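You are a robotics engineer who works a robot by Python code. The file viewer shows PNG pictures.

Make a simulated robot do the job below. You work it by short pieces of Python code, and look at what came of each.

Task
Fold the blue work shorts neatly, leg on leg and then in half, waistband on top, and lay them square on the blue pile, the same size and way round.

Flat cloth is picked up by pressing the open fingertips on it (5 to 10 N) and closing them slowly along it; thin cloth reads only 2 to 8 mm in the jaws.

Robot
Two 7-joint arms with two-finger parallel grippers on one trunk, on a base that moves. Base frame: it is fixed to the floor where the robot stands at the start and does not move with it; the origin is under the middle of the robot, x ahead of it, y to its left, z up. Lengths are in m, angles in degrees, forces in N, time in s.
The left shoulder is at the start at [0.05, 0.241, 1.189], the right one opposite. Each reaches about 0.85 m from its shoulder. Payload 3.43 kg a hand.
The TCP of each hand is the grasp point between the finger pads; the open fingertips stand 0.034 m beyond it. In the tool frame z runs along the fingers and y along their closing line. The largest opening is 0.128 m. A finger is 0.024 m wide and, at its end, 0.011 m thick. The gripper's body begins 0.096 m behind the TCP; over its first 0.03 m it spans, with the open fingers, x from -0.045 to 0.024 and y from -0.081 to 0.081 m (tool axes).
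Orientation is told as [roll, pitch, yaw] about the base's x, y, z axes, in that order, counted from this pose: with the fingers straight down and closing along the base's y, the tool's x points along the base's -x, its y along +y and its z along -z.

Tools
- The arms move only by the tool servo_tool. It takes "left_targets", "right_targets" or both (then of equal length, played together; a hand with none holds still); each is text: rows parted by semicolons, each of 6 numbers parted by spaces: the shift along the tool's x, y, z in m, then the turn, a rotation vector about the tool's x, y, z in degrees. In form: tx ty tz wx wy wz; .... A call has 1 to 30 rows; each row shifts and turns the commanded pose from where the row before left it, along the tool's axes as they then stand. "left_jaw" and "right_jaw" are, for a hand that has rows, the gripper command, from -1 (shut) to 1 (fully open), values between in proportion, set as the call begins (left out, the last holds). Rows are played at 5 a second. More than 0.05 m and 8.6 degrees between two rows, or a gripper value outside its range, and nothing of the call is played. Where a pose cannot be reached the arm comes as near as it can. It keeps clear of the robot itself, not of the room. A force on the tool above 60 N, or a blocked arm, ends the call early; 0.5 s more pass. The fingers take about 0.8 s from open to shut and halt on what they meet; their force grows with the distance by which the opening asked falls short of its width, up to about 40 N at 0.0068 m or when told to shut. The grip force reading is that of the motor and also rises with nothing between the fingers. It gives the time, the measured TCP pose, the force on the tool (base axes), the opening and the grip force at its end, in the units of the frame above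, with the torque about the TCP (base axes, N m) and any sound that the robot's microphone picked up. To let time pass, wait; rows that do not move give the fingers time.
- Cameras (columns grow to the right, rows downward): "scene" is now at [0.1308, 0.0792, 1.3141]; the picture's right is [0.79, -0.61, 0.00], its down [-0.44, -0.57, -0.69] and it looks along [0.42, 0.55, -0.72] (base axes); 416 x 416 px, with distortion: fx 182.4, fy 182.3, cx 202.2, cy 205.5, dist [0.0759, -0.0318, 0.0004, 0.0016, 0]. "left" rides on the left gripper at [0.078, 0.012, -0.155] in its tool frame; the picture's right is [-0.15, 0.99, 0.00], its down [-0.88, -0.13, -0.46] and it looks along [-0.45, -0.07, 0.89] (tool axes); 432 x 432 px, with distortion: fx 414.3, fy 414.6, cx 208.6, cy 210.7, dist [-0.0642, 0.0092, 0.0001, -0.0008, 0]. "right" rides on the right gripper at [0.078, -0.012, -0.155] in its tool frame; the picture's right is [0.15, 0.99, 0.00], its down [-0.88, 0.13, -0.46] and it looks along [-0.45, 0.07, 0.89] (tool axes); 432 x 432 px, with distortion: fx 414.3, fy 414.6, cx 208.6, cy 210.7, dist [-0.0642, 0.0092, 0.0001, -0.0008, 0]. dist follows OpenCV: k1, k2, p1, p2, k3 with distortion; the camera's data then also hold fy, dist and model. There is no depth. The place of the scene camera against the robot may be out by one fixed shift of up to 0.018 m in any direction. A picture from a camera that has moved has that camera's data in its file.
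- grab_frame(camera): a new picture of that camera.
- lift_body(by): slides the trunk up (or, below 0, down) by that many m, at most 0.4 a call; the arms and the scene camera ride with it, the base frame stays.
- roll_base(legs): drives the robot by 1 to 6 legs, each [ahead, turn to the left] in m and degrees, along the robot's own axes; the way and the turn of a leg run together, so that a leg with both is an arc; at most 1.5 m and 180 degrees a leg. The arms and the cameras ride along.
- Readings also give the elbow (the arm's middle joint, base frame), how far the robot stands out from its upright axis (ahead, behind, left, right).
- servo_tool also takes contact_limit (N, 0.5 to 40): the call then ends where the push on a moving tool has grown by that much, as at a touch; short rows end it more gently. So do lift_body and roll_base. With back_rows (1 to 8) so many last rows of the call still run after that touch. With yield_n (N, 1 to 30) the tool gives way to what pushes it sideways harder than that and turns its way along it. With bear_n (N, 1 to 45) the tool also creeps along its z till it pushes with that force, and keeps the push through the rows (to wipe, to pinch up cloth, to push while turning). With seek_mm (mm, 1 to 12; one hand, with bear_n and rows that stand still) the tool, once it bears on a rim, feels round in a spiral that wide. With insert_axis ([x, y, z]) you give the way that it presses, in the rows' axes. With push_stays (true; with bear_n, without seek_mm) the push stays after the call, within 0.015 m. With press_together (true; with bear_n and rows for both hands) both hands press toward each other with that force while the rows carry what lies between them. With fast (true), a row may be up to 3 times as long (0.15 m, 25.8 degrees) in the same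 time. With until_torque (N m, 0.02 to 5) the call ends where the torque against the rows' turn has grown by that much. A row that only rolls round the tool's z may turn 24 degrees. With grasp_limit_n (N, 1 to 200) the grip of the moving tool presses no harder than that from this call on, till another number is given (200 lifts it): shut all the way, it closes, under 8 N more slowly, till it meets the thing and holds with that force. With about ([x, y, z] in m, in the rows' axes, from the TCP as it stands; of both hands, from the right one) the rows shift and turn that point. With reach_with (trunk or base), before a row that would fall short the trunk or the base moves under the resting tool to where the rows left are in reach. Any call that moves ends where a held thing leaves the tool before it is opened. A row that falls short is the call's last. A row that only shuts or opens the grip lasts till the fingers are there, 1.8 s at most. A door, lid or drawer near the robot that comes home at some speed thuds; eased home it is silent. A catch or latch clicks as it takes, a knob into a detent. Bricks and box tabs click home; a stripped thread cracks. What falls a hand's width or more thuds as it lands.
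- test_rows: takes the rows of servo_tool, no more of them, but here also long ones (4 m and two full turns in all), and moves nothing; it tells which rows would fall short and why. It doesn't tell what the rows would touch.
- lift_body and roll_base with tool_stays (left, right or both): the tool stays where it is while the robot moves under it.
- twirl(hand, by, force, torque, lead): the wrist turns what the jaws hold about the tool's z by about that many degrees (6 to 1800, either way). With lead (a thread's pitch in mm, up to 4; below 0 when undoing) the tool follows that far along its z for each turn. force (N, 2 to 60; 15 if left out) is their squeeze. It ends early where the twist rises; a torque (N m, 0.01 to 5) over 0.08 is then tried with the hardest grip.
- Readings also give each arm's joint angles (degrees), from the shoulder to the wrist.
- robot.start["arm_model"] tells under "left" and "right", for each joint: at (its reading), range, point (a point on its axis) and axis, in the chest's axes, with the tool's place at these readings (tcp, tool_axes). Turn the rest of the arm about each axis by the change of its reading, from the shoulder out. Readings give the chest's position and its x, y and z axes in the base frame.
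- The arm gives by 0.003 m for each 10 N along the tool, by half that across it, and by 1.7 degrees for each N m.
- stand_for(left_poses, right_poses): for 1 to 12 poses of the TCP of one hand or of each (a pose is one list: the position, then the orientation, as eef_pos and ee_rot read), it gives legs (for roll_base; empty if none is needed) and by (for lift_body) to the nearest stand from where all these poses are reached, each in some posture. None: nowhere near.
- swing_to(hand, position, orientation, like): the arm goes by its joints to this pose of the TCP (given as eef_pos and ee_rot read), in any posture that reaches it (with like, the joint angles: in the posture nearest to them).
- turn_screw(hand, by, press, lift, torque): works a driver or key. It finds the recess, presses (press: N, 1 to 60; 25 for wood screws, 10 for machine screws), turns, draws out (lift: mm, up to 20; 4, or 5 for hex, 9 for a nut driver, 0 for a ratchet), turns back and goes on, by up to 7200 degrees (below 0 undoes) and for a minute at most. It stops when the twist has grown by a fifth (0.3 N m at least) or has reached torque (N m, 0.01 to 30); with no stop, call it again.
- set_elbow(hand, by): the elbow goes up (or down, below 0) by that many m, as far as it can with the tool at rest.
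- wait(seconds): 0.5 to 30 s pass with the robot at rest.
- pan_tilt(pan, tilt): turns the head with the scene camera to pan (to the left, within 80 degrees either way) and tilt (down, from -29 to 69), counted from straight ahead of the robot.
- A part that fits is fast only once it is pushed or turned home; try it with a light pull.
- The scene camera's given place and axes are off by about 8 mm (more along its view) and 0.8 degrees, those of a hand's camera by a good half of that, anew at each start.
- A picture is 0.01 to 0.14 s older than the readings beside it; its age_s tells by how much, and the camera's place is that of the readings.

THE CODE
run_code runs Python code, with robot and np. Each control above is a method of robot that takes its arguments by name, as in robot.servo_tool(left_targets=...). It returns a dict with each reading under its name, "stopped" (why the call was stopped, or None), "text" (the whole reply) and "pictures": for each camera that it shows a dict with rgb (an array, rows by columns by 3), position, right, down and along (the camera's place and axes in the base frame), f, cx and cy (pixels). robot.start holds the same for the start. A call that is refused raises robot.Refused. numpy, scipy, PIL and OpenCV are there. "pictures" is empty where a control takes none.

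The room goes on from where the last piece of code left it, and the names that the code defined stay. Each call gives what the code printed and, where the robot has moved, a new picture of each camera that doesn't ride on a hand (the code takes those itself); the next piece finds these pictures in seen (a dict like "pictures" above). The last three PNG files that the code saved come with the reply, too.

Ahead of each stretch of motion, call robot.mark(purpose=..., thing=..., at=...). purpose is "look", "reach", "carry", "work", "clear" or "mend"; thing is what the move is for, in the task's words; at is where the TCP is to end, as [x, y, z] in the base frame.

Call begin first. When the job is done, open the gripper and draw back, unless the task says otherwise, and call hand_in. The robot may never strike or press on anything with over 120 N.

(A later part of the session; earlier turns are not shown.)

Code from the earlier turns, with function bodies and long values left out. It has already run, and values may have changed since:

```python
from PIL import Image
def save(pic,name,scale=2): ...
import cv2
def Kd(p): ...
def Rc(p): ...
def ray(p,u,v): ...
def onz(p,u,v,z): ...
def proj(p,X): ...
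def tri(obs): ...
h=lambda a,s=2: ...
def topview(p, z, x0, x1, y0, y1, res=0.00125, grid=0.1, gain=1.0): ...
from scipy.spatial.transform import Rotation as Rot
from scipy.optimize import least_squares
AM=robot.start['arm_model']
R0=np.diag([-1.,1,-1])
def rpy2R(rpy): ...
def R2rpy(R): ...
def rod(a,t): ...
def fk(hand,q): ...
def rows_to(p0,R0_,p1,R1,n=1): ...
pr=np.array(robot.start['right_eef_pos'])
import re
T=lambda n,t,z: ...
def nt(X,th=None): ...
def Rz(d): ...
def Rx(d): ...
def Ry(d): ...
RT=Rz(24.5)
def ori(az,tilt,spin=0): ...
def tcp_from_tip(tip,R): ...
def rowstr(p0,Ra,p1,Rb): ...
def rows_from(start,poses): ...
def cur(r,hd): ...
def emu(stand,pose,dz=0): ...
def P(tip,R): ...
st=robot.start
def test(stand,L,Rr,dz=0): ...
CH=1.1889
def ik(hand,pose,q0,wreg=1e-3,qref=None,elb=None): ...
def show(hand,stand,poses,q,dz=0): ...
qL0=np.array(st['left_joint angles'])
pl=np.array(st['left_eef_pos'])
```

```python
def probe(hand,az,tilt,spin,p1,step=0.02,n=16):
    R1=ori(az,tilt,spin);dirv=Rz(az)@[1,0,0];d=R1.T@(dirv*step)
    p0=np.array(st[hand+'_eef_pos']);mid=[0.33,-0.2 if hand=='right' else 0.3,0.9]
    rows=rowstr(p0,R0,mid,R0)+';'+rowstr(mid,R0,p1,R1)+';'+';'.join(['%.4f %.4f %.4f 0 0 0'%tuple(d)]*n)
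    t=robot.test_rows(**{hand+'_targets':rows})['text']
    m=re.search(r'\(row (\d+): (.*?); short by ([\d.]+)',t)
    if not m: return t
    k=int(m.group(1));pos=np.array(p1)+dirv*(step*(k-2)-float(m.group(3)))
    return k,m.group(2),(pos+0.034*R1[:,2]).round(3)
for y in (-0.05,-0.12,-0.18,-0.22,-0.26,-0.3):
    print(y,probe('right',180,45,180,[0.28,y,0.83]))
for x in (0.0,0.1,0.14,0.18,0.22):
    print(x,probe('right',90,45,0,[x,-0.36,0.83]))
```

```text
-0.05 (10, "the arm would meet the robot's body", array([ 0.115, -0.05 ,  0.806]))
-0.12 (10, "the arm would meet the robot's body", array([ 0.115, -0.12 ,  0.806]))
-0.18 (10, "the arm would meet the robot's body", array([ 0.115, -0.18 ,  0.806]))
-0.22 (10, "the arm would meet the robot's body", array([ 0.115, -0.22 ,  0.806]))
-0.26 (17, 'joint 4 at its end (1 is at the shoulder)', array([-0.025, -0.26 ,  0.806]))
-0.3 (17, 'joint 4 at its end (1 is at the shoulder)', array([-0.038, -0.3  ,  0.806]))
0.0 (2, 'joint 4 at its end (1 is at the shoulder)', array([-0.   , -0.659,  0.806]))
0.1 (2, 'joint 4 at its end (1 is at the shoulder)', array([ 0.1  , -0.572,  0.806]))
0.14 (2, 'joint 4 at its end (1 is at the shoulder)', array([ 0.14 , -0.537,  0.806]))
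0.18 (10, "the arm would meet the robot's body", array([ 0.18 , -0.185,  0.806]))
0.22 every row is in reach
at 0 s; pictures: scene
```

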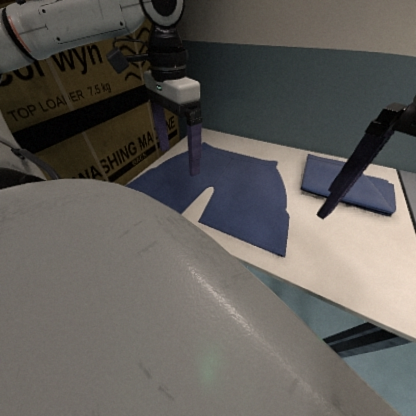

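```python
robot.mark(purpose='reach',thing='blue work shorts, waistband corner',at=[0.667,0.19,1.082])
r=robot.swing_to(hand='left',position=[0.667,0.19,1.082],orientation=[0,-22,0],like=[115,22,-118,62,106,-69,36])
print(r['text'])
g=robot.grab_frame(camera='left');P1_left=g['pictures']['left'];save(P1_left,'l.png')
P1_scene=robot.grab_frame(camera='scene')['pictures']['scene']
```

```text
time: 4.0
left_eef_pos: [0.6668, 0.1904, 1.0821]
left_ee_rot: [0.0, -22.0, -0.1]
left_wrist_force: [-1.5, -0.2, -1.2]
left_ft_torque: [0.13, -0.42, -0.25]
left_finger_gap: 0.1279
left_grasp_force: 0.1
left_joint angles: [113.3, 23.3, -112.6, 62.5, 101.7, -71.1, 36.9]
left_elbow: [0.321, 0.347, 1.298]
right_eef_pos: [0.3692, 0.0502, 1.1425]
right_ee_rot: [0.0, 0.0, 0.0]
right_wrist_force: [0.5, 0.2, -0.3]
right_ft_torque: [0.03, 0.21, -0.1]
right_finger_gap: 0.1279
right_grasp_force: 0.1
right_joint angles: [110.4, 3.2, -78.1, 86.6, 110.1, -103.5, 87.9]
right_elbow: [0.34, -0.239, 1.302]
trunk travel left (down, up): [-0.36, 0.041]
robot x, y, heading: [-0.003, 0.0015, 0.1]
stands out: [0.69, 0.28, 0.42, 0.3]
chest position: [0.0, -0.0, 1.1896]
chest axes: [[1.0, 0.0, 0.0], [0.0, 1.0, -0.0001], [0.0, 0.0001, 1.0]]
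head pan, tilt: [52.5, 46.3]
at 4 s; pictures: scene, l.png
```

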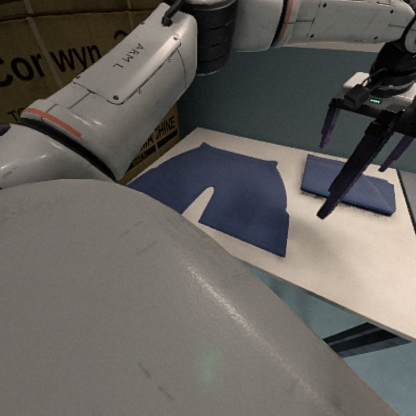

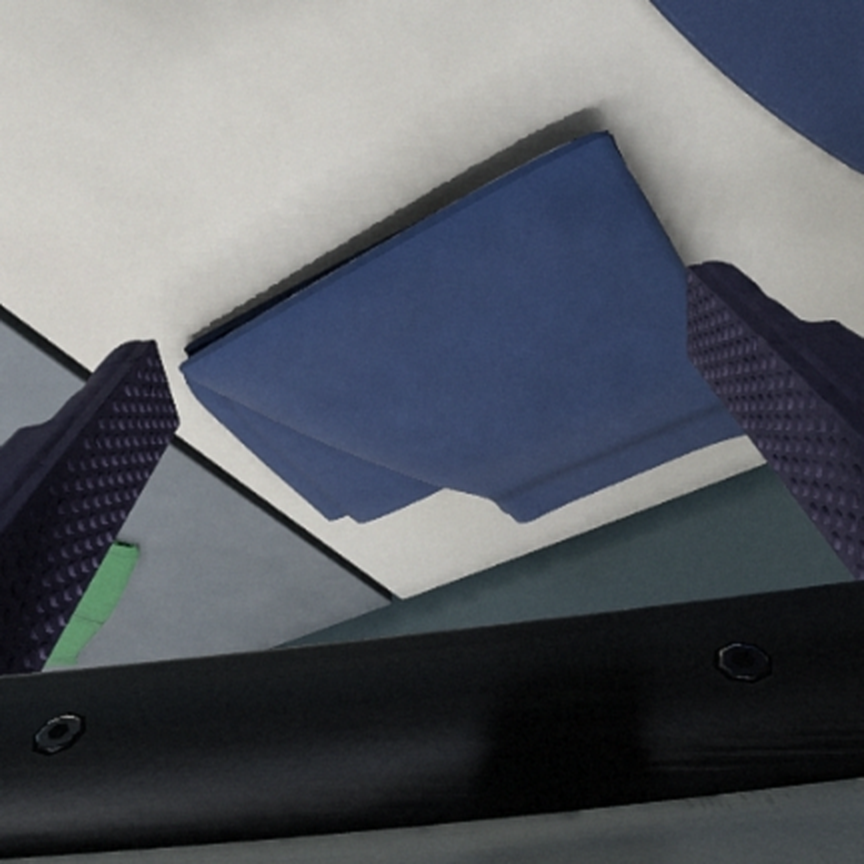

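```python
def tv(p,z,n0,n1,t0,t1,res=0.001,grid=0.05,gain=1.3,lines=True):
    ns=np.arange(n1,n0,-res);ts=np.arange(t1,t0,-res)
    Tt,N=np.meshgrid(ts,ns)
    X=np.stack([N.ravel(),Tt.ravel(),np.full(N.size,z)],1)@RT.T
    uv=proj(p,X).astype(np.float32)
    im=cv2.remap(p['rgb'],uv[:,0].reshape(N.shape),uv[:,1].reshape(N.shape),cv2.INTER_CUBIC)
    im=np.clip(im*gain,0,255).astype(np.uint8).copy()
    if grid:
        ov=im.copy()
        for gx in np.arange(np.ceil(n0/grid)*grid,n1,grid):
            r_=int(round((n1-gx)/res));cv2.line(ov,(0,r_),(im.shape[1],r_),(0,220,0),1);cv2.putText(im,'%.2f'%gx,(2,r_-2),0,0.4,(255,120,0));cv2.putText(ov,'%.2f'%gx,(2,r_-2),0,0.4,(255,120,0))
        for gy in np.arange(np.ceil(t0/grid)*grid,t1,grid):
            c_=int(round((t1-gy)/res));cv2.line(ov,(c_,0),(c_,im.shape[0]),(0,220,0),1);cv2.putText(im,'%.2f'%gy,(c_+2,12),0,0.4,(255,120,0));cv2.putText(ov,'%.2f'%gy,(c_+2,12),0,0.4,(255,120,0))
        im=cv2.addWeighted(im,0.65,ov,0.35,0)
    return im
def crop(p,box,s,name,gamma=0.75):
    im=Image.fromarray(p['rgb']).crop(box).resize(((box[2]-box[0])*s,(box[3]-box[1])*s),Image.BICUBIC).point(lambda v:min(255,int(255*(v/255)**gamma)));im.save(name)
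Image.fromarray(tv(P1_left,0.85,0.7,1.18,-0.45,0.1,res=0.0006)).save('a.png')
Image.fromarray(tv(P1_scene,0.83,0.38,1.18,-0.45,0.65,res=0.001)).save('b.png')
crop(P1_left,(70,40,390,310),3,'c.png')
S=lambda u,v:(270+(u+.5)/7-.5,130+(v+.5)/7-.5)
for nm,a,b in [('near-left top',S(222,398),(h(606),h(133))),('near-right top',S(878,562),(h(181),h(367))),('far right low',S(866,382),(h(330),h(519))),('table corner',S(885,272),(h(400),h(599))),('near-right low',S(848,602),(h(187),h(346)))]:
    X,e=tri([(P0_scene,*a),(P1_left,*b)]);print(nm,nt(X).round(3),e)
```

```text
near-left top [ 0.786 -0.056  0.867] [0.0024, 0.0024]
near-right top [ 0.788 -0.318  0.868] [0.0086, 0.0086]
far right low [ 0.981 -0.354  0.845] [0.0041, 0.0041]
table corner [ 1.128 -0.388  0.835] [0.0034, 0.0034]
near-right low [ 0.797 -0.327  0.837] [0.0081, 0.0081]
at 4 s; pictures: a.png, b.png, c.png
```

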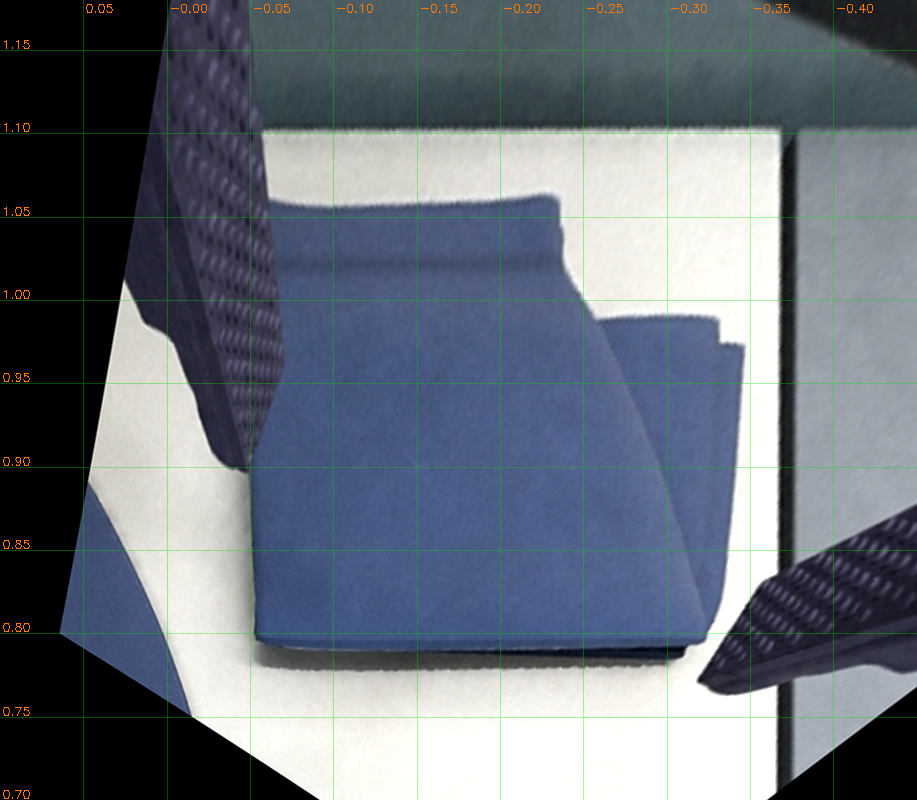

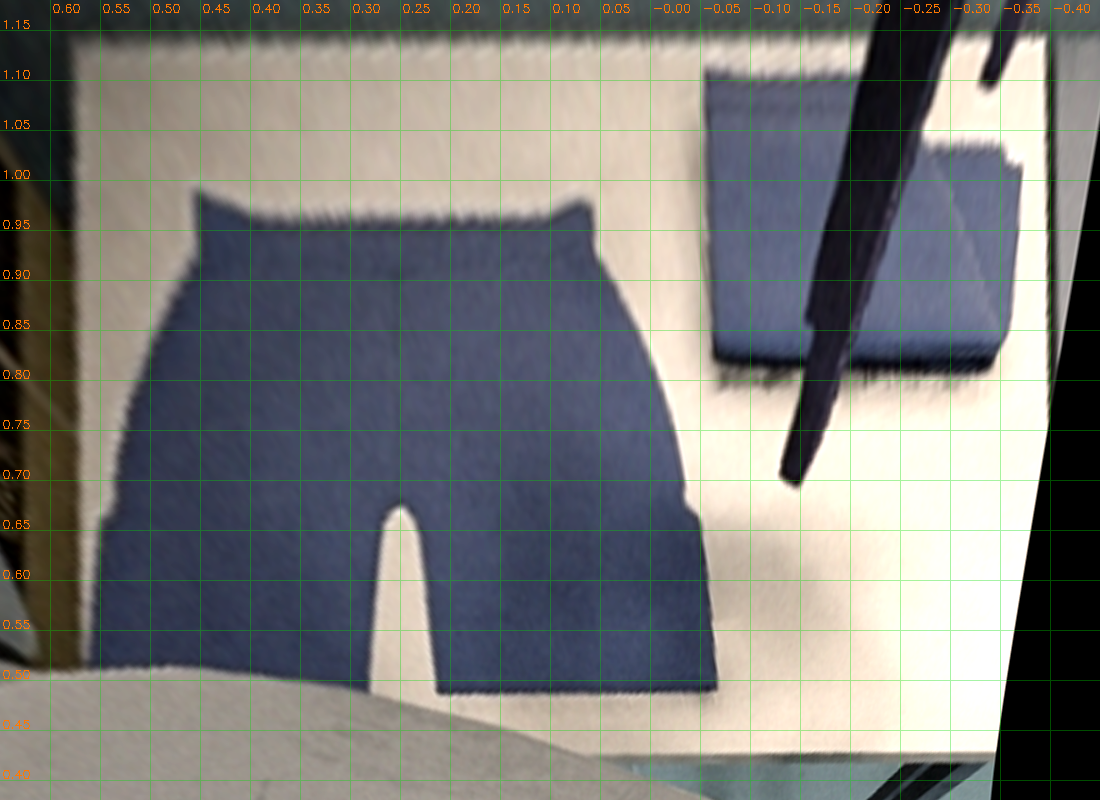

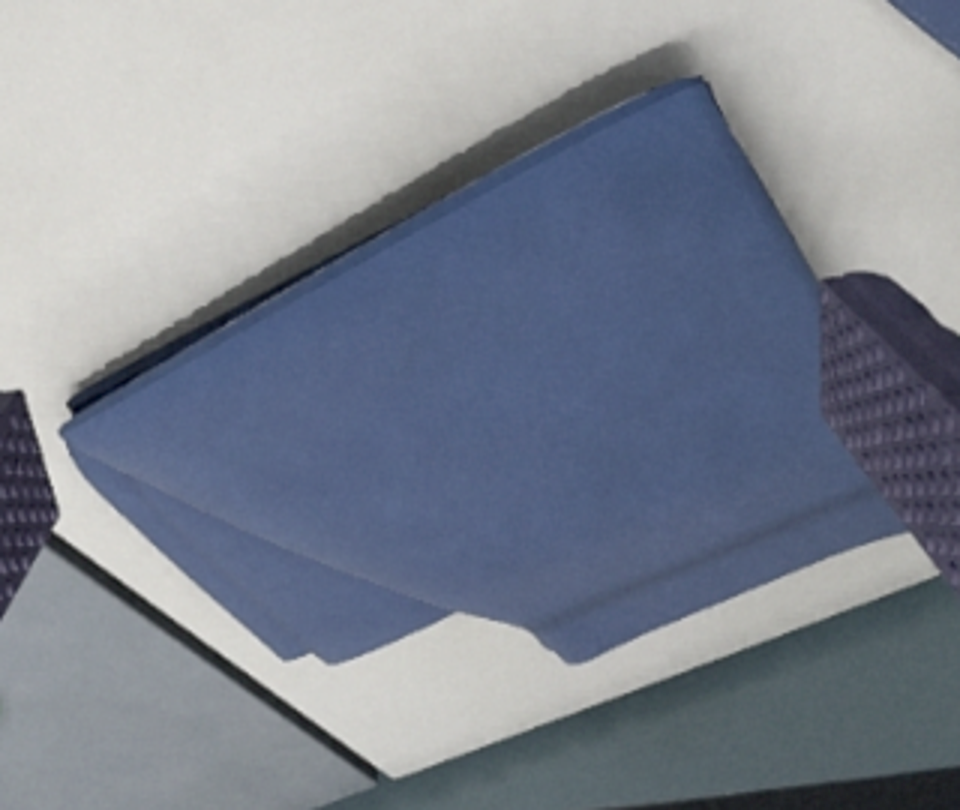

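```python
from scipy.interpolate import CubicSpline,PchipInterpolator
from scipy.spatial.transform import Slerp
def W(pose): return RT@np.array(pose[0]),RT@pose[1]       # table -> base
def Tb(pose): return RT.T@np.array(pose[0]),RT.T@pose[1]  # base -> table
def path(wps,N,ts=None,ease=0.6):
    ps=np.array([w[0] for w in wps]);Rs=Rot.from_matrix([w[1] for w in wps])
    if ts is None:
        d=np.maximum(np.linalg.norm(np.diff(ps,axis=0),axis=1)/0.05,np.degrees((Rs[:-1].inv()*Rs[1:]).magnitude())/8.6)+1e-6
        ts=np.r_[0,np.cumsum(d)]
    ts=np.array(ts,float)/ts[-1]
    u=np.linspace(0,1,N+1)[1:];u=np.clip(u-ease*np.sin(2*np.pi*u)/(2*np.pi),0,1)
    f=PchipInterpolator(ts,ps);sl=Slerp(ts,Rs)
    return [(f(x),sl(x).as_matrix()) for x in u]
def maxstep(start,poses):
    a=[start]+poses
    return round(max(np.linalg.norm(a[i+1][0]-a[i][0]) for i in range(len(poses))),4),round(max(np.degrees(Rot.from_matrix(a[i][1].T@a[i+1][1]).magnitude()) for i in range(len(poses))),2)
def jaw(w): return float(np.clip(2*w/0.128-1,-1,1))
def brief(r):
    print('t',r['time'],'stopped',r['stopped'],'base',r['robot x, y, heading'],'chest z',r['chest position'][2])
    for hd in('left','right'):
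        p,R=Tb(cur(r,hd));print(' ',hd,'tcp',p.round(4),'tip',(p+0.034*R[:,2]).round(4),'z',R[:,2].round(2),'F',(RT.T@np.array(r[hd+'_wrist_force'])).round(1),'gap',r[hd+'_finger_gap'],'grip',r[hd+'_grasp_force'],'elb',nt(r[hd+'_elbow']).round(2),'q',np.round(r[hd+'_joint angles']).astype(int))
    for l in r['text'].split('\n'):
        if not re.match(r'(time|left_|right_|trunk travel|robot x|stands out|chest|head pan)',l): print('  >',l)
last=r
L0=cur(last,'left');Rr0=cur(last,'right')
L1=P([0.70,0.04,1.02],ori(-14,38))
R1=P([0.33,0.2,0.93],ori(77,46))
N=17
pR=path([Rr0,P([0.36,0.08,0.99],ori(40,23)),R1],N)
pL=path([L0,L0,L1],N,ts=[0,0.3,1])
print(maxstep(Rr0,pR),maxstep(L0,pL))
print(robot.test_rows(left_targets=rows_from(L0,pL),right_targets=rows_from(Rr0,pR))['text'])
# emulate the rest from the planned stand
for stand in [(0.245,0.12,13),(0.245,0.13,12),(0.245,0.10,15)]:
  for tl,tr in [(45,46),(42,50)]:
    RL=ori(5,tl);RR=ori(90,tr)
    L=[L1]+[emu(stand,p) for p in [P([0.93,0.42,0.92],RL),P([0.945,0.425,0.88],RL),P([0.945,0.425,0.835],RL),P([0.945,0.41,0.87],RL),P([0.945,0.38,0.91],RL),P([0.945,0.33,0.95],RL),P([0.945,0.27,0.97],RL)]]
    Rr=[R1]+[emu(stand,p) for p in [P([0.53,0.48,0.9],RR),P([0.53,0.53,0.87],RR),P([0.53,0.545,0.835],RR),P([0.53,0.51,0.89],RR),P([0.53,0.45,0.95],RR),P([0.53,0.38,1.0],RR),P([0.53,0.29,1.03],RR)]]
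    print(stand,tl,tr,robot.test_rows(left_targets=rows_from(L0,L),right_targets=rows_from(Rr0,Rr))['text'])
```

```text
(np.float64(0.0211), np.float64(8.27)) (np.float64(0.0211), np.float64(2.84))
every row is in reach
(0.245, 0.12, 13) 45 46 every row is in reach
(0.245, 0.12, 13) 42 50 every row is in reach
(0.245, 0.13, 12) 45 46 every row is in reach
(0.245, 0.13, 12) 42 50 every row is in reach
(0.245, 0.1, 15) 45 46 right hand would fall short: row 4 (row 4: the arm would meet the robot's body; short by 0.018 m and 0.0 degrees; another posture of the arm reaches the last pose; with reach_with the robot looks for a place from which the rows are in reach)
(0.245, 0.1, 15) 42 50 every row is in reach
at 4 s; pictures: scene
```

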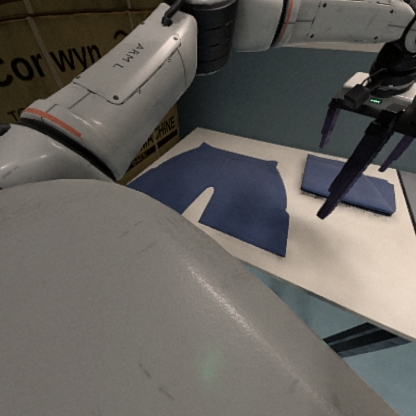

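```python
robot.mark(purpose='reach',thing='blue work shorts, left hem corner and waistband corner',at=[float(v) for v in R1[0]])
r=robot.servo_tool(left_targets=rows_from(L0,pL),right_targets=rows_from(Rr0,pR),left_jaw=jaw(0.05),right_jaw=jaw(0.05))
brief(r)
robot.mark(purpose='look',thing='blue work shorts and blue pile',at=[float(v) for v in R1[0]])
r=robot.pan_tilt(pan=0,tilt=55);brief(r);print(r['stands out'])
last=r
P2_scene=robot.grab_frame(camera='scene')['pictures']['scene'];save(P2_scene,'s.png')
P2_left=robot.grab_frame(camera='left')['pictures']['left'];save(P2_left,'l.png')
P2_right=robot.grab_frame(camera='right')['pictures']['right'];save(P2_right,'r.png')
```

```text
t 7.8 stopped None base [-0.003, 0.0015, 0.1] chest z 1.1894
  left tcp [ 0.6375 -0.2416  1.0462] tip [ 0.6539 -0.2547  1.0194] z [ 0.48 -0.38 -0.79] F [ 1.1  0.9 -1.1] gap 0.0499 grip 0.0 elb [0.43 0.13 1.28] q [ 109   14 -114   72   85  -51   51]
  right tcp [0.3685 0.0254 0.9531] tip [0.3833 0.0448 0.9294] z [ 0.44  0.57 -0.7 ] F [ 0.9 -2.2  1.3] gap 0.0497 grip 0.1 elb [ 0.21 -0.4   1.16] q [  85   11 -100  117   50  -45   45]
  > left joints allow a turn about the tool's z of: [220.0, -120.0]
  > right joints allow a turn about the tool's z of: [180.0, -200.0]
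t 9.4 stopped None base [-0.003, 0.0015, 0.1] chest z 1.1894
  left tcp [ 0.6375 -0.2415  1.0464] tip [ 0.6539 -0.2545  1.0196] z [ 0.48 -0.38 -0.79] F [ 1.   0.8 -1. ] gap 0.0499 grip 0.0 elb [0.43 0.13 1.28] q [ 109   14 -114   72   85  -51   51]
  right tcp [0.3683 0.0251 0.9533] tip [0.3831 0.0446 0.9296] z [ 0.44  0.57 -0.7 ] F [ 0.8 -2.3  1.2] gap 0.0497 grip 0.1 elb [ 0.21 -0.4   1.16] q [  85   11 -100  117   50  -45   45]
[0.72, 0.28, 0.37, 0.34]
at 9 s; pictures: scene, s.png, l.png, r.png
```

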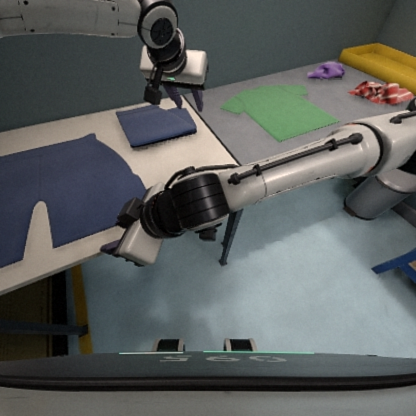

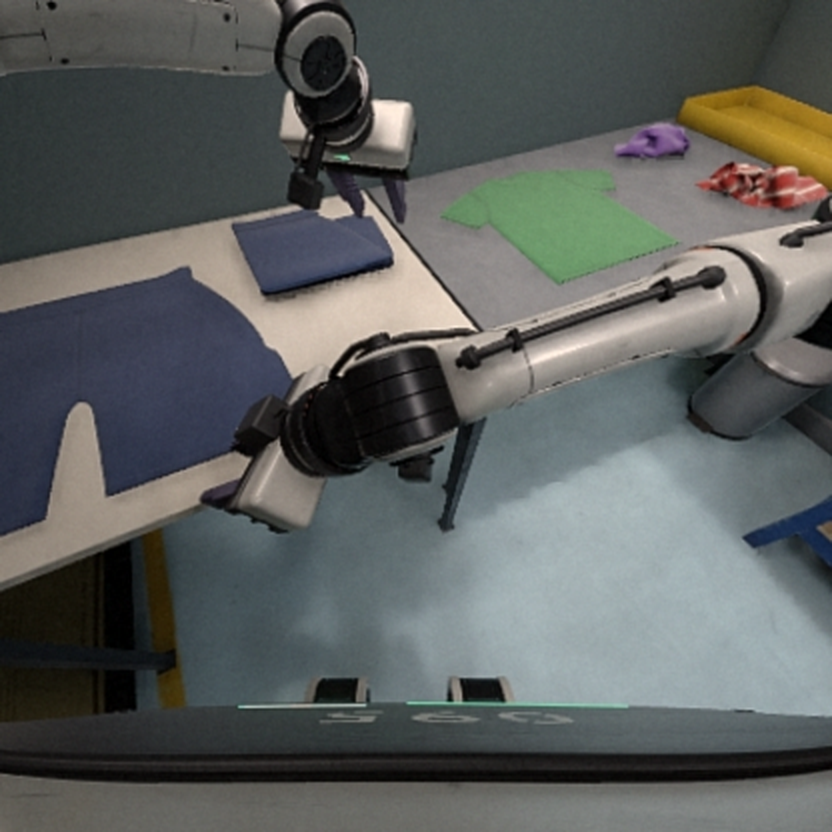

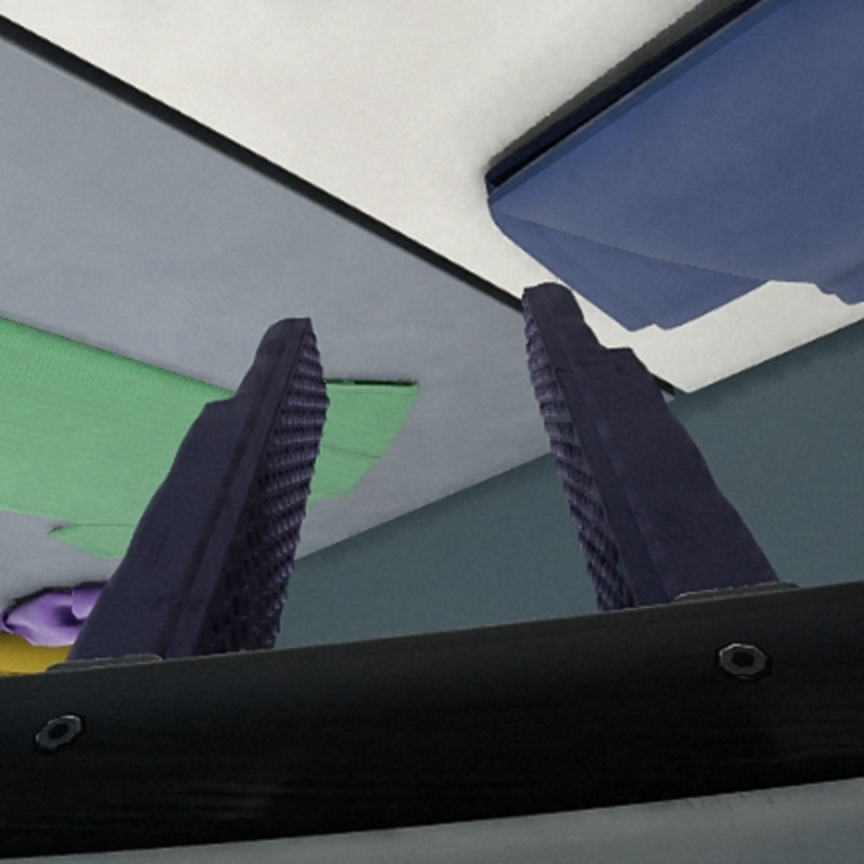

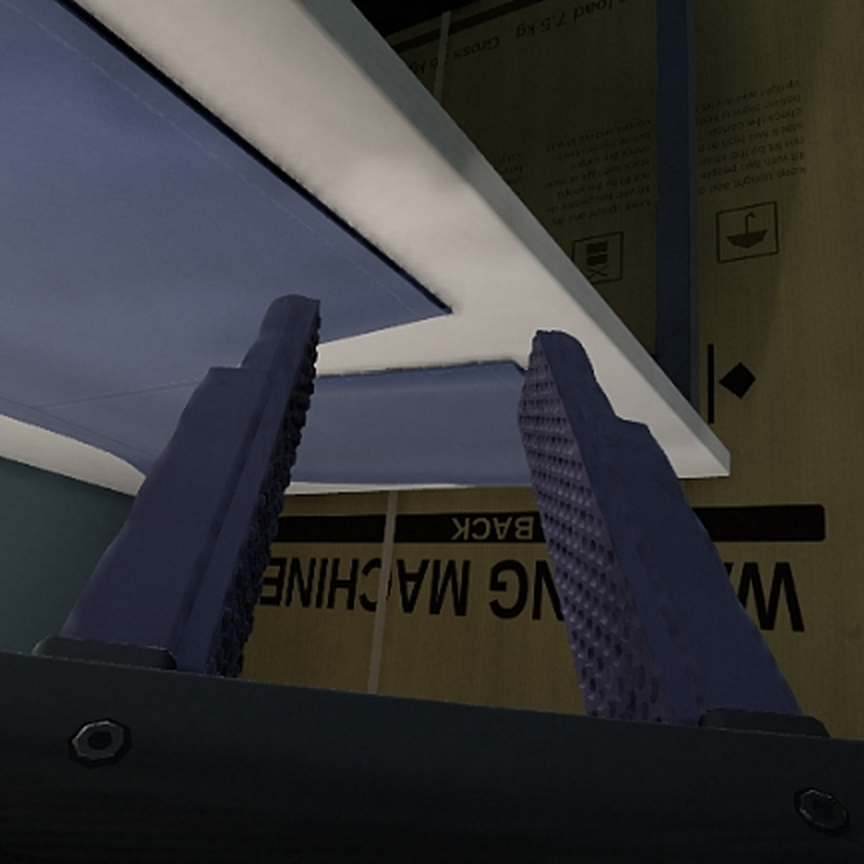

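```python
for nm,u,v,z in [('left foot',170,660,0),('right foot',447,527,0),('box base',135,705,0),('box base',133,560,0),('wheelL',310,680,0.06),('wheelR',508,680,0.06),('base edge',742,712,0.25),('base edge',120,713,0.25)]:
    X=onz(P2_scene,h(u),h(v),z);print(nm,X.round(3),nt(X).round(3))
X,e=tri([(P0_scene,h(345),h(246)),(P2_right,h(268),h(585))]);print('E',nt(X).round(3),e)
print('table near-left corner',nt(onz(P2_right,h(729),h(475),0.83)).round(3))
for nm,obs in [('crotch',[(P0_left,h(577),h(476)),(P2_scene,h(80),h(402)),(P0_scene,h(424),h(373))]),('R inner hem',[(P0_left,h(343),h(238)),(P2_right,h(452),h(313)),(P2_scene,h(106),h(497))]),('pile low corner',[(P1_left,h(330),h(519)),(P2_left,h(630),h(330))]),('table corner',[(P1_left,h(400),h(599)),(P2_left,h(690),h(392)),(P0_scene,*S(885,272))]),('pile near right',[(P1_left,h(181),h(367)),(P2_left,h(489),h(204)),(P2_scene,h(393),h(254))]),('pile waist right',[(P1_left,h(523),h(522)),(P2_left,h(853),h(304))])]:
    X,e=tri(obs);print(nm,nt(X).round(3),e)
crop(P2_scene,(0,300,416,400),3,'c.png')
Image.fromarray(tv(P2_scene,0.833,0.38,1.18,-0.45,0.65,res=0.001)).save('b.png')
```

```text
left foot [0.199 0.676 0.   ] [0.461 0.532 0.   ]
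right foot [ 0.571 -0.149  0.   ] [ 0.458 -0.372  0.   ]
box base [0.099 0.733 0.   ] [0.394 0.626 0.   ]
box base [0.472 0.898 0.   ] [0.802 0.621 0.   ]
wheelL [0.148 0.255 0.06 ] [0.241 0.171 0.06 ]
wheelR [ 0.15  -0.275  0.06 ] [ 0.022 -0.312  0.06 ]
base edge [ 0.101 -0.728  0.25 ] [-0.21  -0.704  0.25 ]
base edge [0.097 0.619 0.25 ] [0.345 0.523 0.25 ]
E [0.932 0.605 0.921] [0.0013, 0.0013]
table near-left corner [0.413 0.542 0.83 ]
crotch [0.679 0.255 0.821] [0.004, 0.0011, 0.0033]
R inner hem [0.487 0.221 0.821] [0.0025, 0.0023, 0.0045]
pile low corner [ 0.987 -0.357  0.837] [0.0003, 0.0003]
table corner [ 1.129 -0.387  0.833] [0.0016, 0.0036, 0.0052]
pile near right [ 0.8   -0.33   0.851] [0.007, 0.0045, 0.0115]
pile waist right [ 1.064 -0.234  0.848] [0.0004, 0.0004]
at 9 s; pictures: c.png, b.png
```

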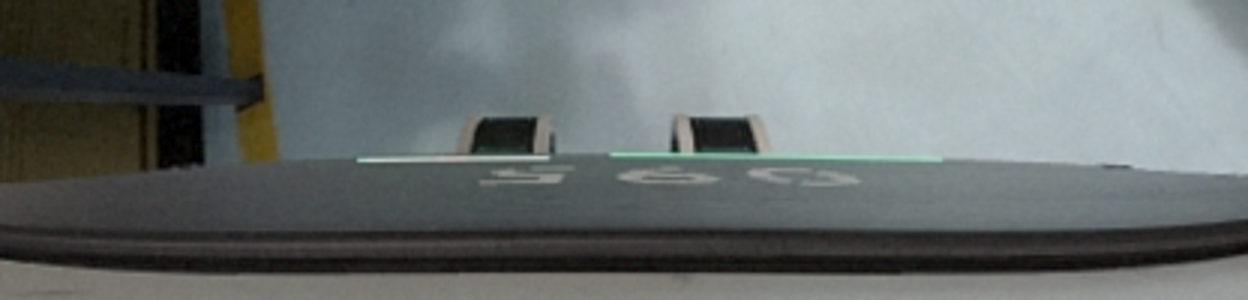

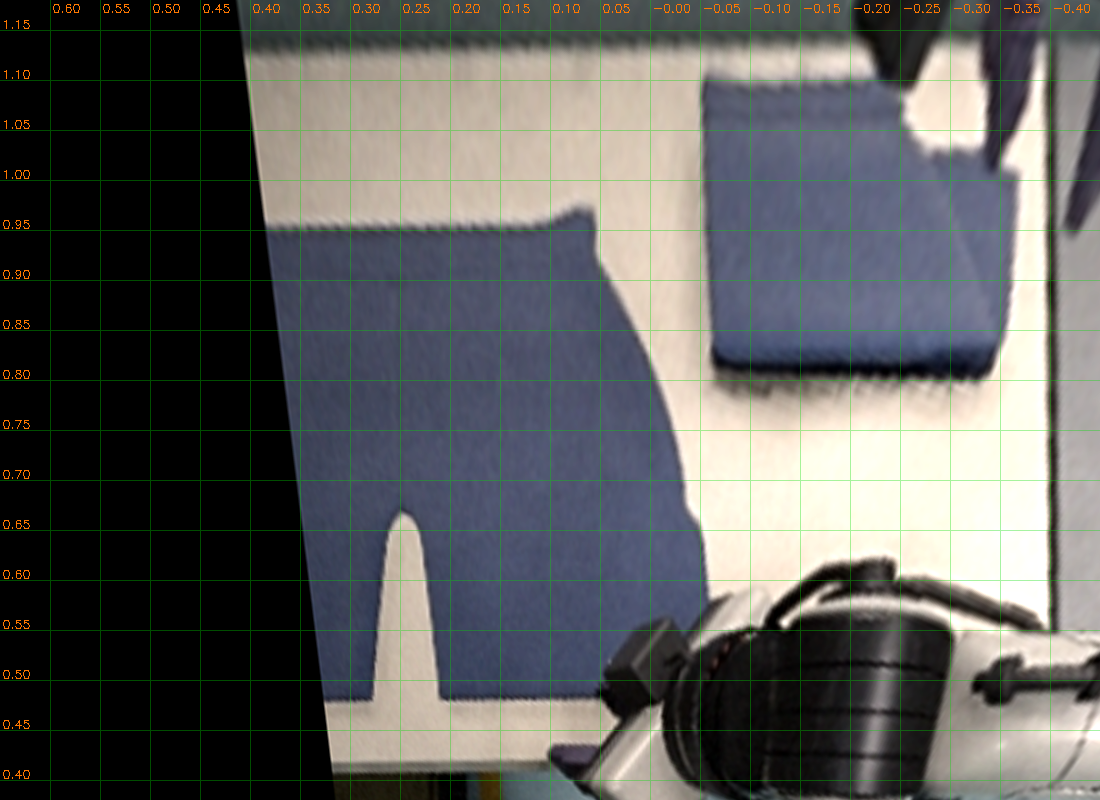

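```python
b=np.array(last['robot x, y, heading']);tg=RT@[0.24,0.12,0];hg=24.5+13
d=tg[:2]-b[:2];ch=np.degrees(np.arctan2(d[1],d[0]));th2=2*(hg-ch);th1=hg-th2-b[2]
Larc=np.linalg.norm(d)*np.radians(th2/2)/np.sin(np.radians(th2/2))
print(th1,Larc,th2)
robot.mark(purpose='reach',thing='blue work shorts',at=[float(v) for v in (tg+Rz(hg)@L1[0])])
r=robot.roll_base(legs=[[0,float(th1)],[float(Larc),float(th2)]]);brief(r);last=r
print(nt(list(r['robot x, y, heading'][:2])+[0]),r['robot x, y, heading'][2]-24.5)
def snap(cams=('scene','left','right')):
    return {c:robot.grab_frame(camera=c)['pictures'][c] for c in cams}
def saver(p,name,s=2,gamma=0.8):
    im=Image.fromarray(p['rgb']).rotate(180).resize((p['rgb'].shape[1]*s,p['rgb'].shape[0]*s),Image.LANCZOS).point(lambda v:min(255,int(255*(v/255)**gamma)));im.save(name)
P3=snap();save(P3['scene'],'s.png');save(P3['left'],'l.png');save(P3['right'],'r.png')
```

```text
63.13476650750568 0.27134175259809556 -25.734766507505682
t 14.3 stopped None base [0.1691, 0.2066, 37.7] chest z 1.1894
  left tcp [0.8915 0.3165 1.0464] tip [0.9125 0.3162 1.0196] z [ 0.62 -0.01 -0.79] F [ 0.2  0.9 -0.7] gap 0.0499 grip 0.1 elb [0.5  0.49 1.28] q [ 109   14 -113   72   85  -51   51]
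  right tcp [0.5155 0.3629 0.9535] tip [0.5156 0.3873 0.9298] z [ 0.    0.72 -0.7 ] F [ 1.6 -1.3 -0.8] gap 0.0497 grip 0.1 elb [ 0.65 -0.07  1.16] q [  85   10 -100  117   49  -46   45]
[0.23955007 0.11787337 0.        ] 13.200000000000003
at 14 s; pictures: scene, s.png, l.png, r.png
```

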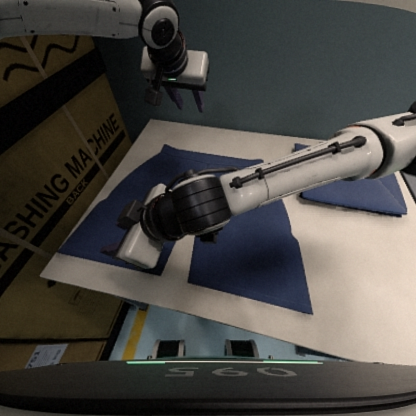

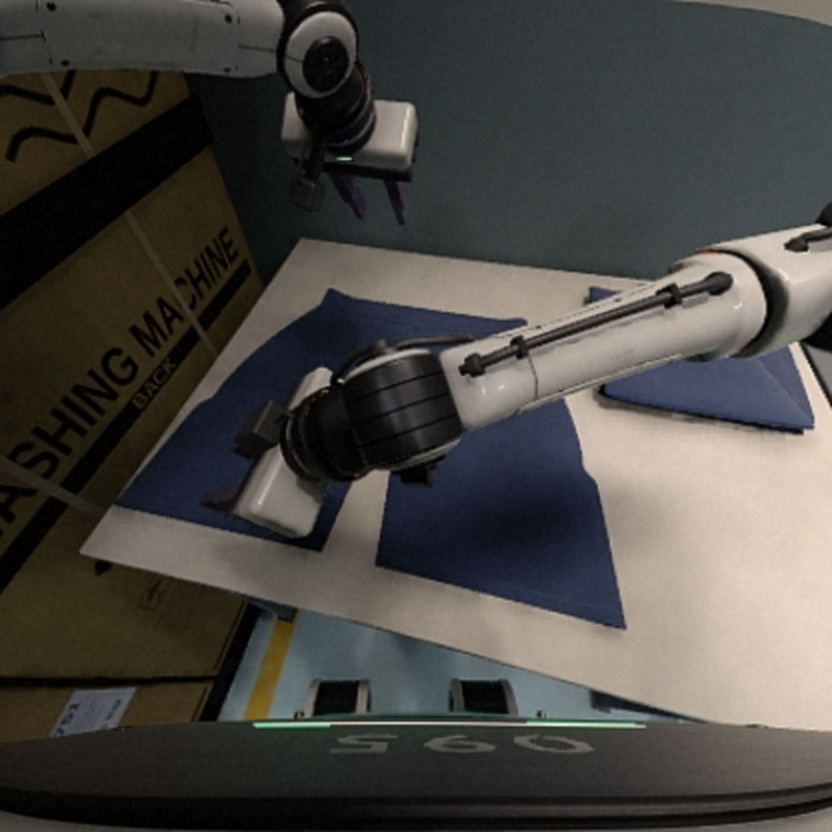

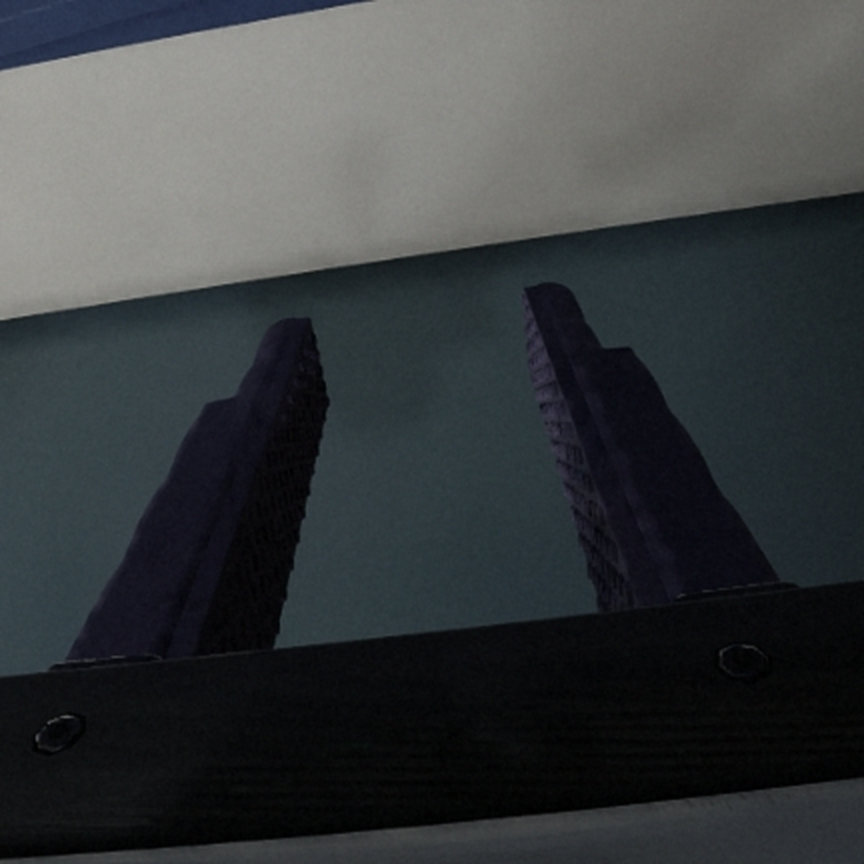

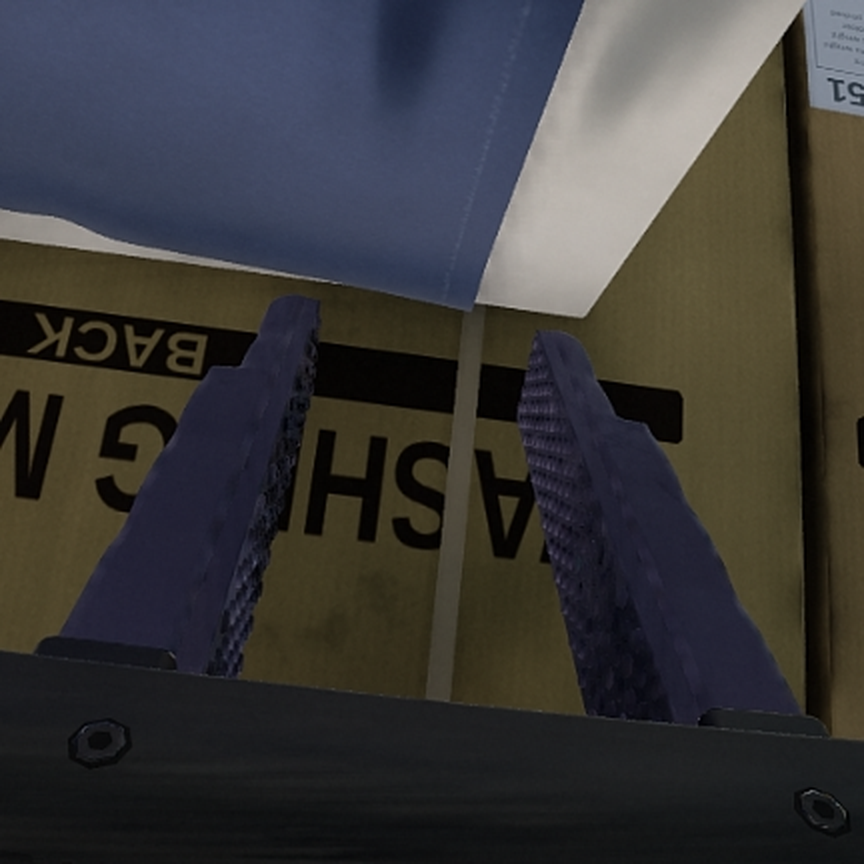

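```python
for nm,obs in [('table NL',[(P2_right,h(729),h(475)),(P3['right'],h(583),h(317))]),('table NL',[(P2_right,h(729),h(475)),(P3['right'],h(583),h(317)),(P3['scene'],h(80),h(552))]),
 ('L hem',[(P3['right'],h(473),h(311)),(P3['scene'],h(115),h(504))]),
 ('R hem',[(P0_right,h(555),h(347)),(P3['scene'],h(626),h(628)),(P0_scene,h(570),h(513))]),
 ('R inner hem',[(P0_left,h(343),h(238)),(P2_right,h(452),h(313)),(P3['scene'],h(378),h(565))]),
 ('L waist',[(P1_scene,203.5,142.3),(P3['scene'],h(330),h(289))]),
 ('table FL',[(P1_scene,197.5,127.5),(P3['scene'],h(302),h(239))])]:
    X,e=tri(obs);print(nm,nt(X).round(3),e)
Image.fromarray(tv(P3['scene'],0.828,0.38,1.18,-0.45,0.65,res=0.001,gain=1.6)).save('b.png')
crop(P3['scene'],(130,110,230,190),9,'c.png',0.6)
```

```text
table NL [0.421 0.581 0.819] [0.0006, 0.0006]
table NL [0.423 0.572 0.822] [0.0034, 0.0014, 0.003]
L hem [0.483 0.556 0.837] [0.0012, 0.0012]
R hem [ 0.484 -0.062  0.843] [0.0053, 0.0042, 0.003]
R inner hem [0.486 0.218 0.822] [0.0058, 0.0039, 0.0087]
L waist [0.958 0.438 0.844] [0.0003, 0.0003]
table FL [1.143 0.577 0.822] [0.0005, 0.0005]
at 14 s; pictures: b.png, c.png
```

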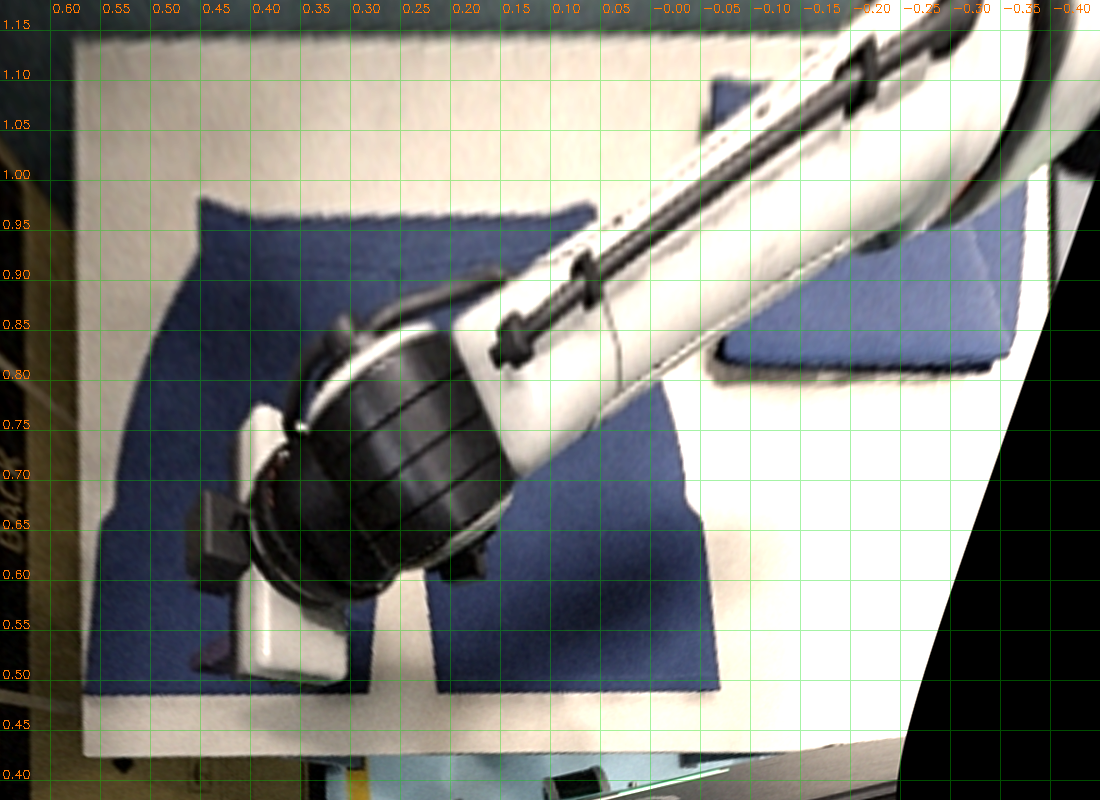

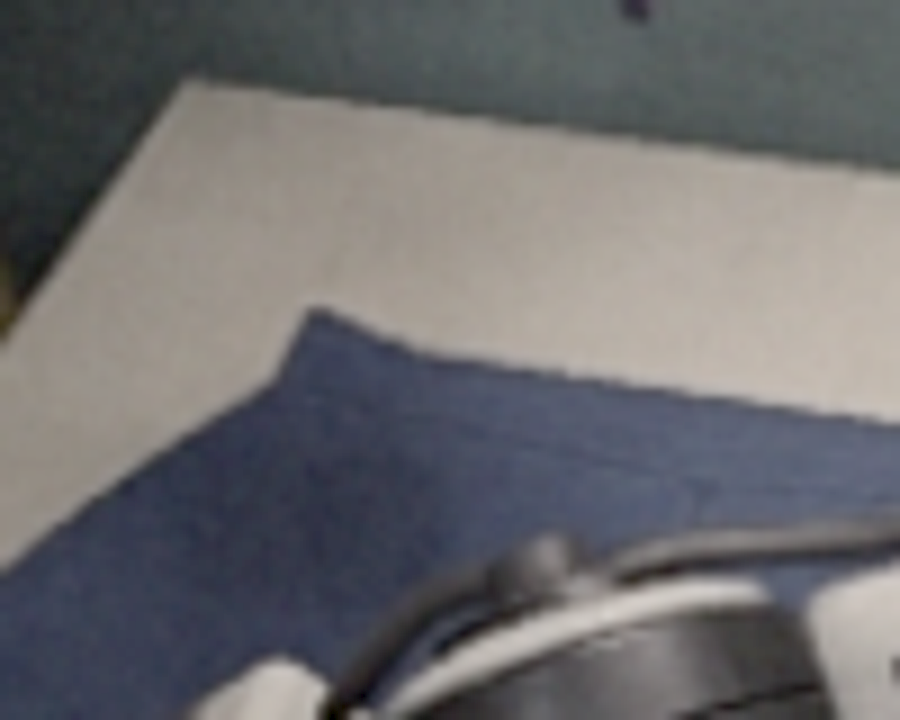

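```python
def C(c,R): return (np.array(c,float)-0.034*R[:,2]-0.012*R[:,0],R)
def Cof(pose): return pose[0]+0.034*pose[1][:,2]+0.012*pose[1][:,0]
def plan(Lw=None,Rw=None,N=10,tsL=None,tsR=None,ease=0.6,startL=None,startR=None):
    kw={}
    for hd,w,ts,s0 in(('left',Lw,tsL,startL),('right',Rw,tsR,startR)):
        if w is None: continue
        s=cur(last,hd) if s0 is None else W(s0)
        ps=path([s]+[W(x) for x in w],N,ts=ts,ease=ease)
        ms=maxstep(s,ps);assert ms[0]<=0.05 and ms[1]<=8.6,(hd,ms)
        kw[hd+'_targets']=rows_from(s,ps)
    return kw
def go(kw,**o):
    global last
    r=robot.servo_tool(**kw,**o);last=r;brief(r);return r
def fl(v): return [round(float(x),4) for x in v]
RL=ori(3,44);RR=ori(90,46)
HL=C([0.937,0.409,0.862],RL);HR=C([0.523,0.540,0.858],RR)
kw=plan([C([0.93,0.39,0.93],RL),HL],[C([0.522,0.51,0.885],RR),HR],N=9)
t=robot.test_rows(**kw)['text'];print(t)
if t.startswith('every'):
    robot.mark(purpose='reach',thing='blue work shorts, left waistband corner and left hem corner',at=fl(W(HL)[0]))
    go(kw)
    P4=snap();save(P4['scene'],'s.png');saver(P4['left'],'l.png');saver(P4['right'],'r.png')
```

```text
right hand would fall short: row 9 (row 9: the arm would meet the robot's body; short by 0.003 m and 0.0 degrees; the last pose is in reach with the trunk moved by -0.05 m; with reach_with the robot looks for a place from which the rows are in reach)
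at 14 s; pictures: scene
```

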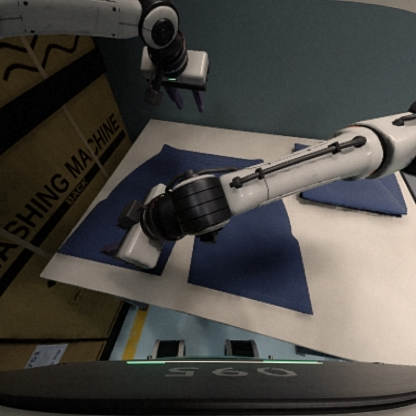

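```python
for az,tl in [(90,48),(90,50),(90,52),(84,48),(96,48),(100,48)]:
    RR=ori(az,tl)
    Ls=[C([0.93,0.39,0.93],RL),HL,C([0.937,0.409,0.82],RL),C([0.937,0.387,0.82],RL),C([0.937,0.38,0.87],RL),C([0.937,0.33,0.93],RL),C([0.937,0.27,0.95],RL)]
    Rs=[C([0.522,0.51,0.885],RR),C([0.523,0.54,0.858],RR),C([0.523,0.543,0.82],RR),C([0.545,0.543,0.82],RR),C([0.545,0.51,0.89],RR),C([0.545,0.41,0.98],RR),C([0.545,0.29,1.02],RR)]
    print(az,tl,robot.test_rows(left_targets=rows_from(cur(last,'left'),[W(x) for x in Ls]),right_targets=rows_from(cur(last,'right'),[W(x) for x in Rs]))['text'][:200])
```

```text
90 48 right hand would fall short: row 3, 4 (row 3: the arm would meet the robot's body; short by 0.025 m and 0.0 degrees; another posture of the arm reaches the last pose; with reach_with the robot looks f
90 50 every row is in reach
90 52 every row is in reach
84 48 right hand would fall short: row 3, 4 (row 3: the arm would meet the robot's body; short by 0.039 m and 0.0 degrees; another posture of the arm reaches the last pose; with reach_with the robot looks f
96 48 right hand would fall short: row 3 (row 3: the arm would meet the robot's body; short by 0.017 m and 0.0 degrees; another posture of the arm reaches the last pose; with reach_with the robot looks for 
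100 48 right hand would fall short: row 3, 4 (row 3: the arm would meet the robot's body; short by 0.017 m and 0.0 degrees; another posture of the arm reaches the last pose; with reach_with the robot looks f
at 14 s; pictures: scene
```

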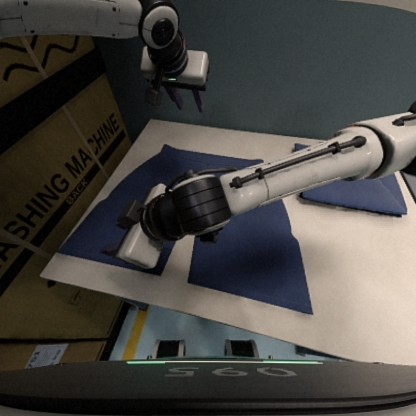

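```python
RR=ori(90,52)
HR=C([0.523,0.540,0.858],RR)
kw=plan([C([0.93,0.39,0.93],RL),HL],[C([0.522,0.51,0.885],RR),HR],N=9)
t=robot.test_rows(**kw)['text'];print(t)
if t.startswith('every'):
    robot.mark(purpose='reach',thing='blue work shorts, left waistband corner and left hem corner',at=fl(W(HL)[0]))
    go(kw)
    P4=snap();save(P4['scene'],'s.png');saver(P4['left'],'l.png');saver(P4['right'],'r.png')
```

```text
every row is in reach
t 16.6 stopped None base [0.1694, 0.207, 37.7] chest z 1.1899
  left tcp [0.9223 0.4081 0.895 ] tip [0.9458 0.4093 0.8705] z [ 0.69  0.04 -0.72] F [-0.1 -1.5  0.5] gap 0.0499 grip 0.1 elb [0.51 0.51 1.19] q [  92   18 -122   63   65  -31   61]
  right tcp [0.5233 0.5202 0.8887] tip [0.5232 0.547  0.8677] z [-0.    0.79 -0.62] F [ 0.5 -2.8  1.2] gap 0.0497 grip 0.1 elb [0.6  0.05 1.1 ] q [  74  -14 -103   77   48  -30   36]
  > left joints allow a turn about the tool's z of: [240.0, -140.0]
  > right joints allow a turn about the tool's z of: [70.0, -30.0]
at 17 s; pictures: scene, s.png, l.png, r.png
```

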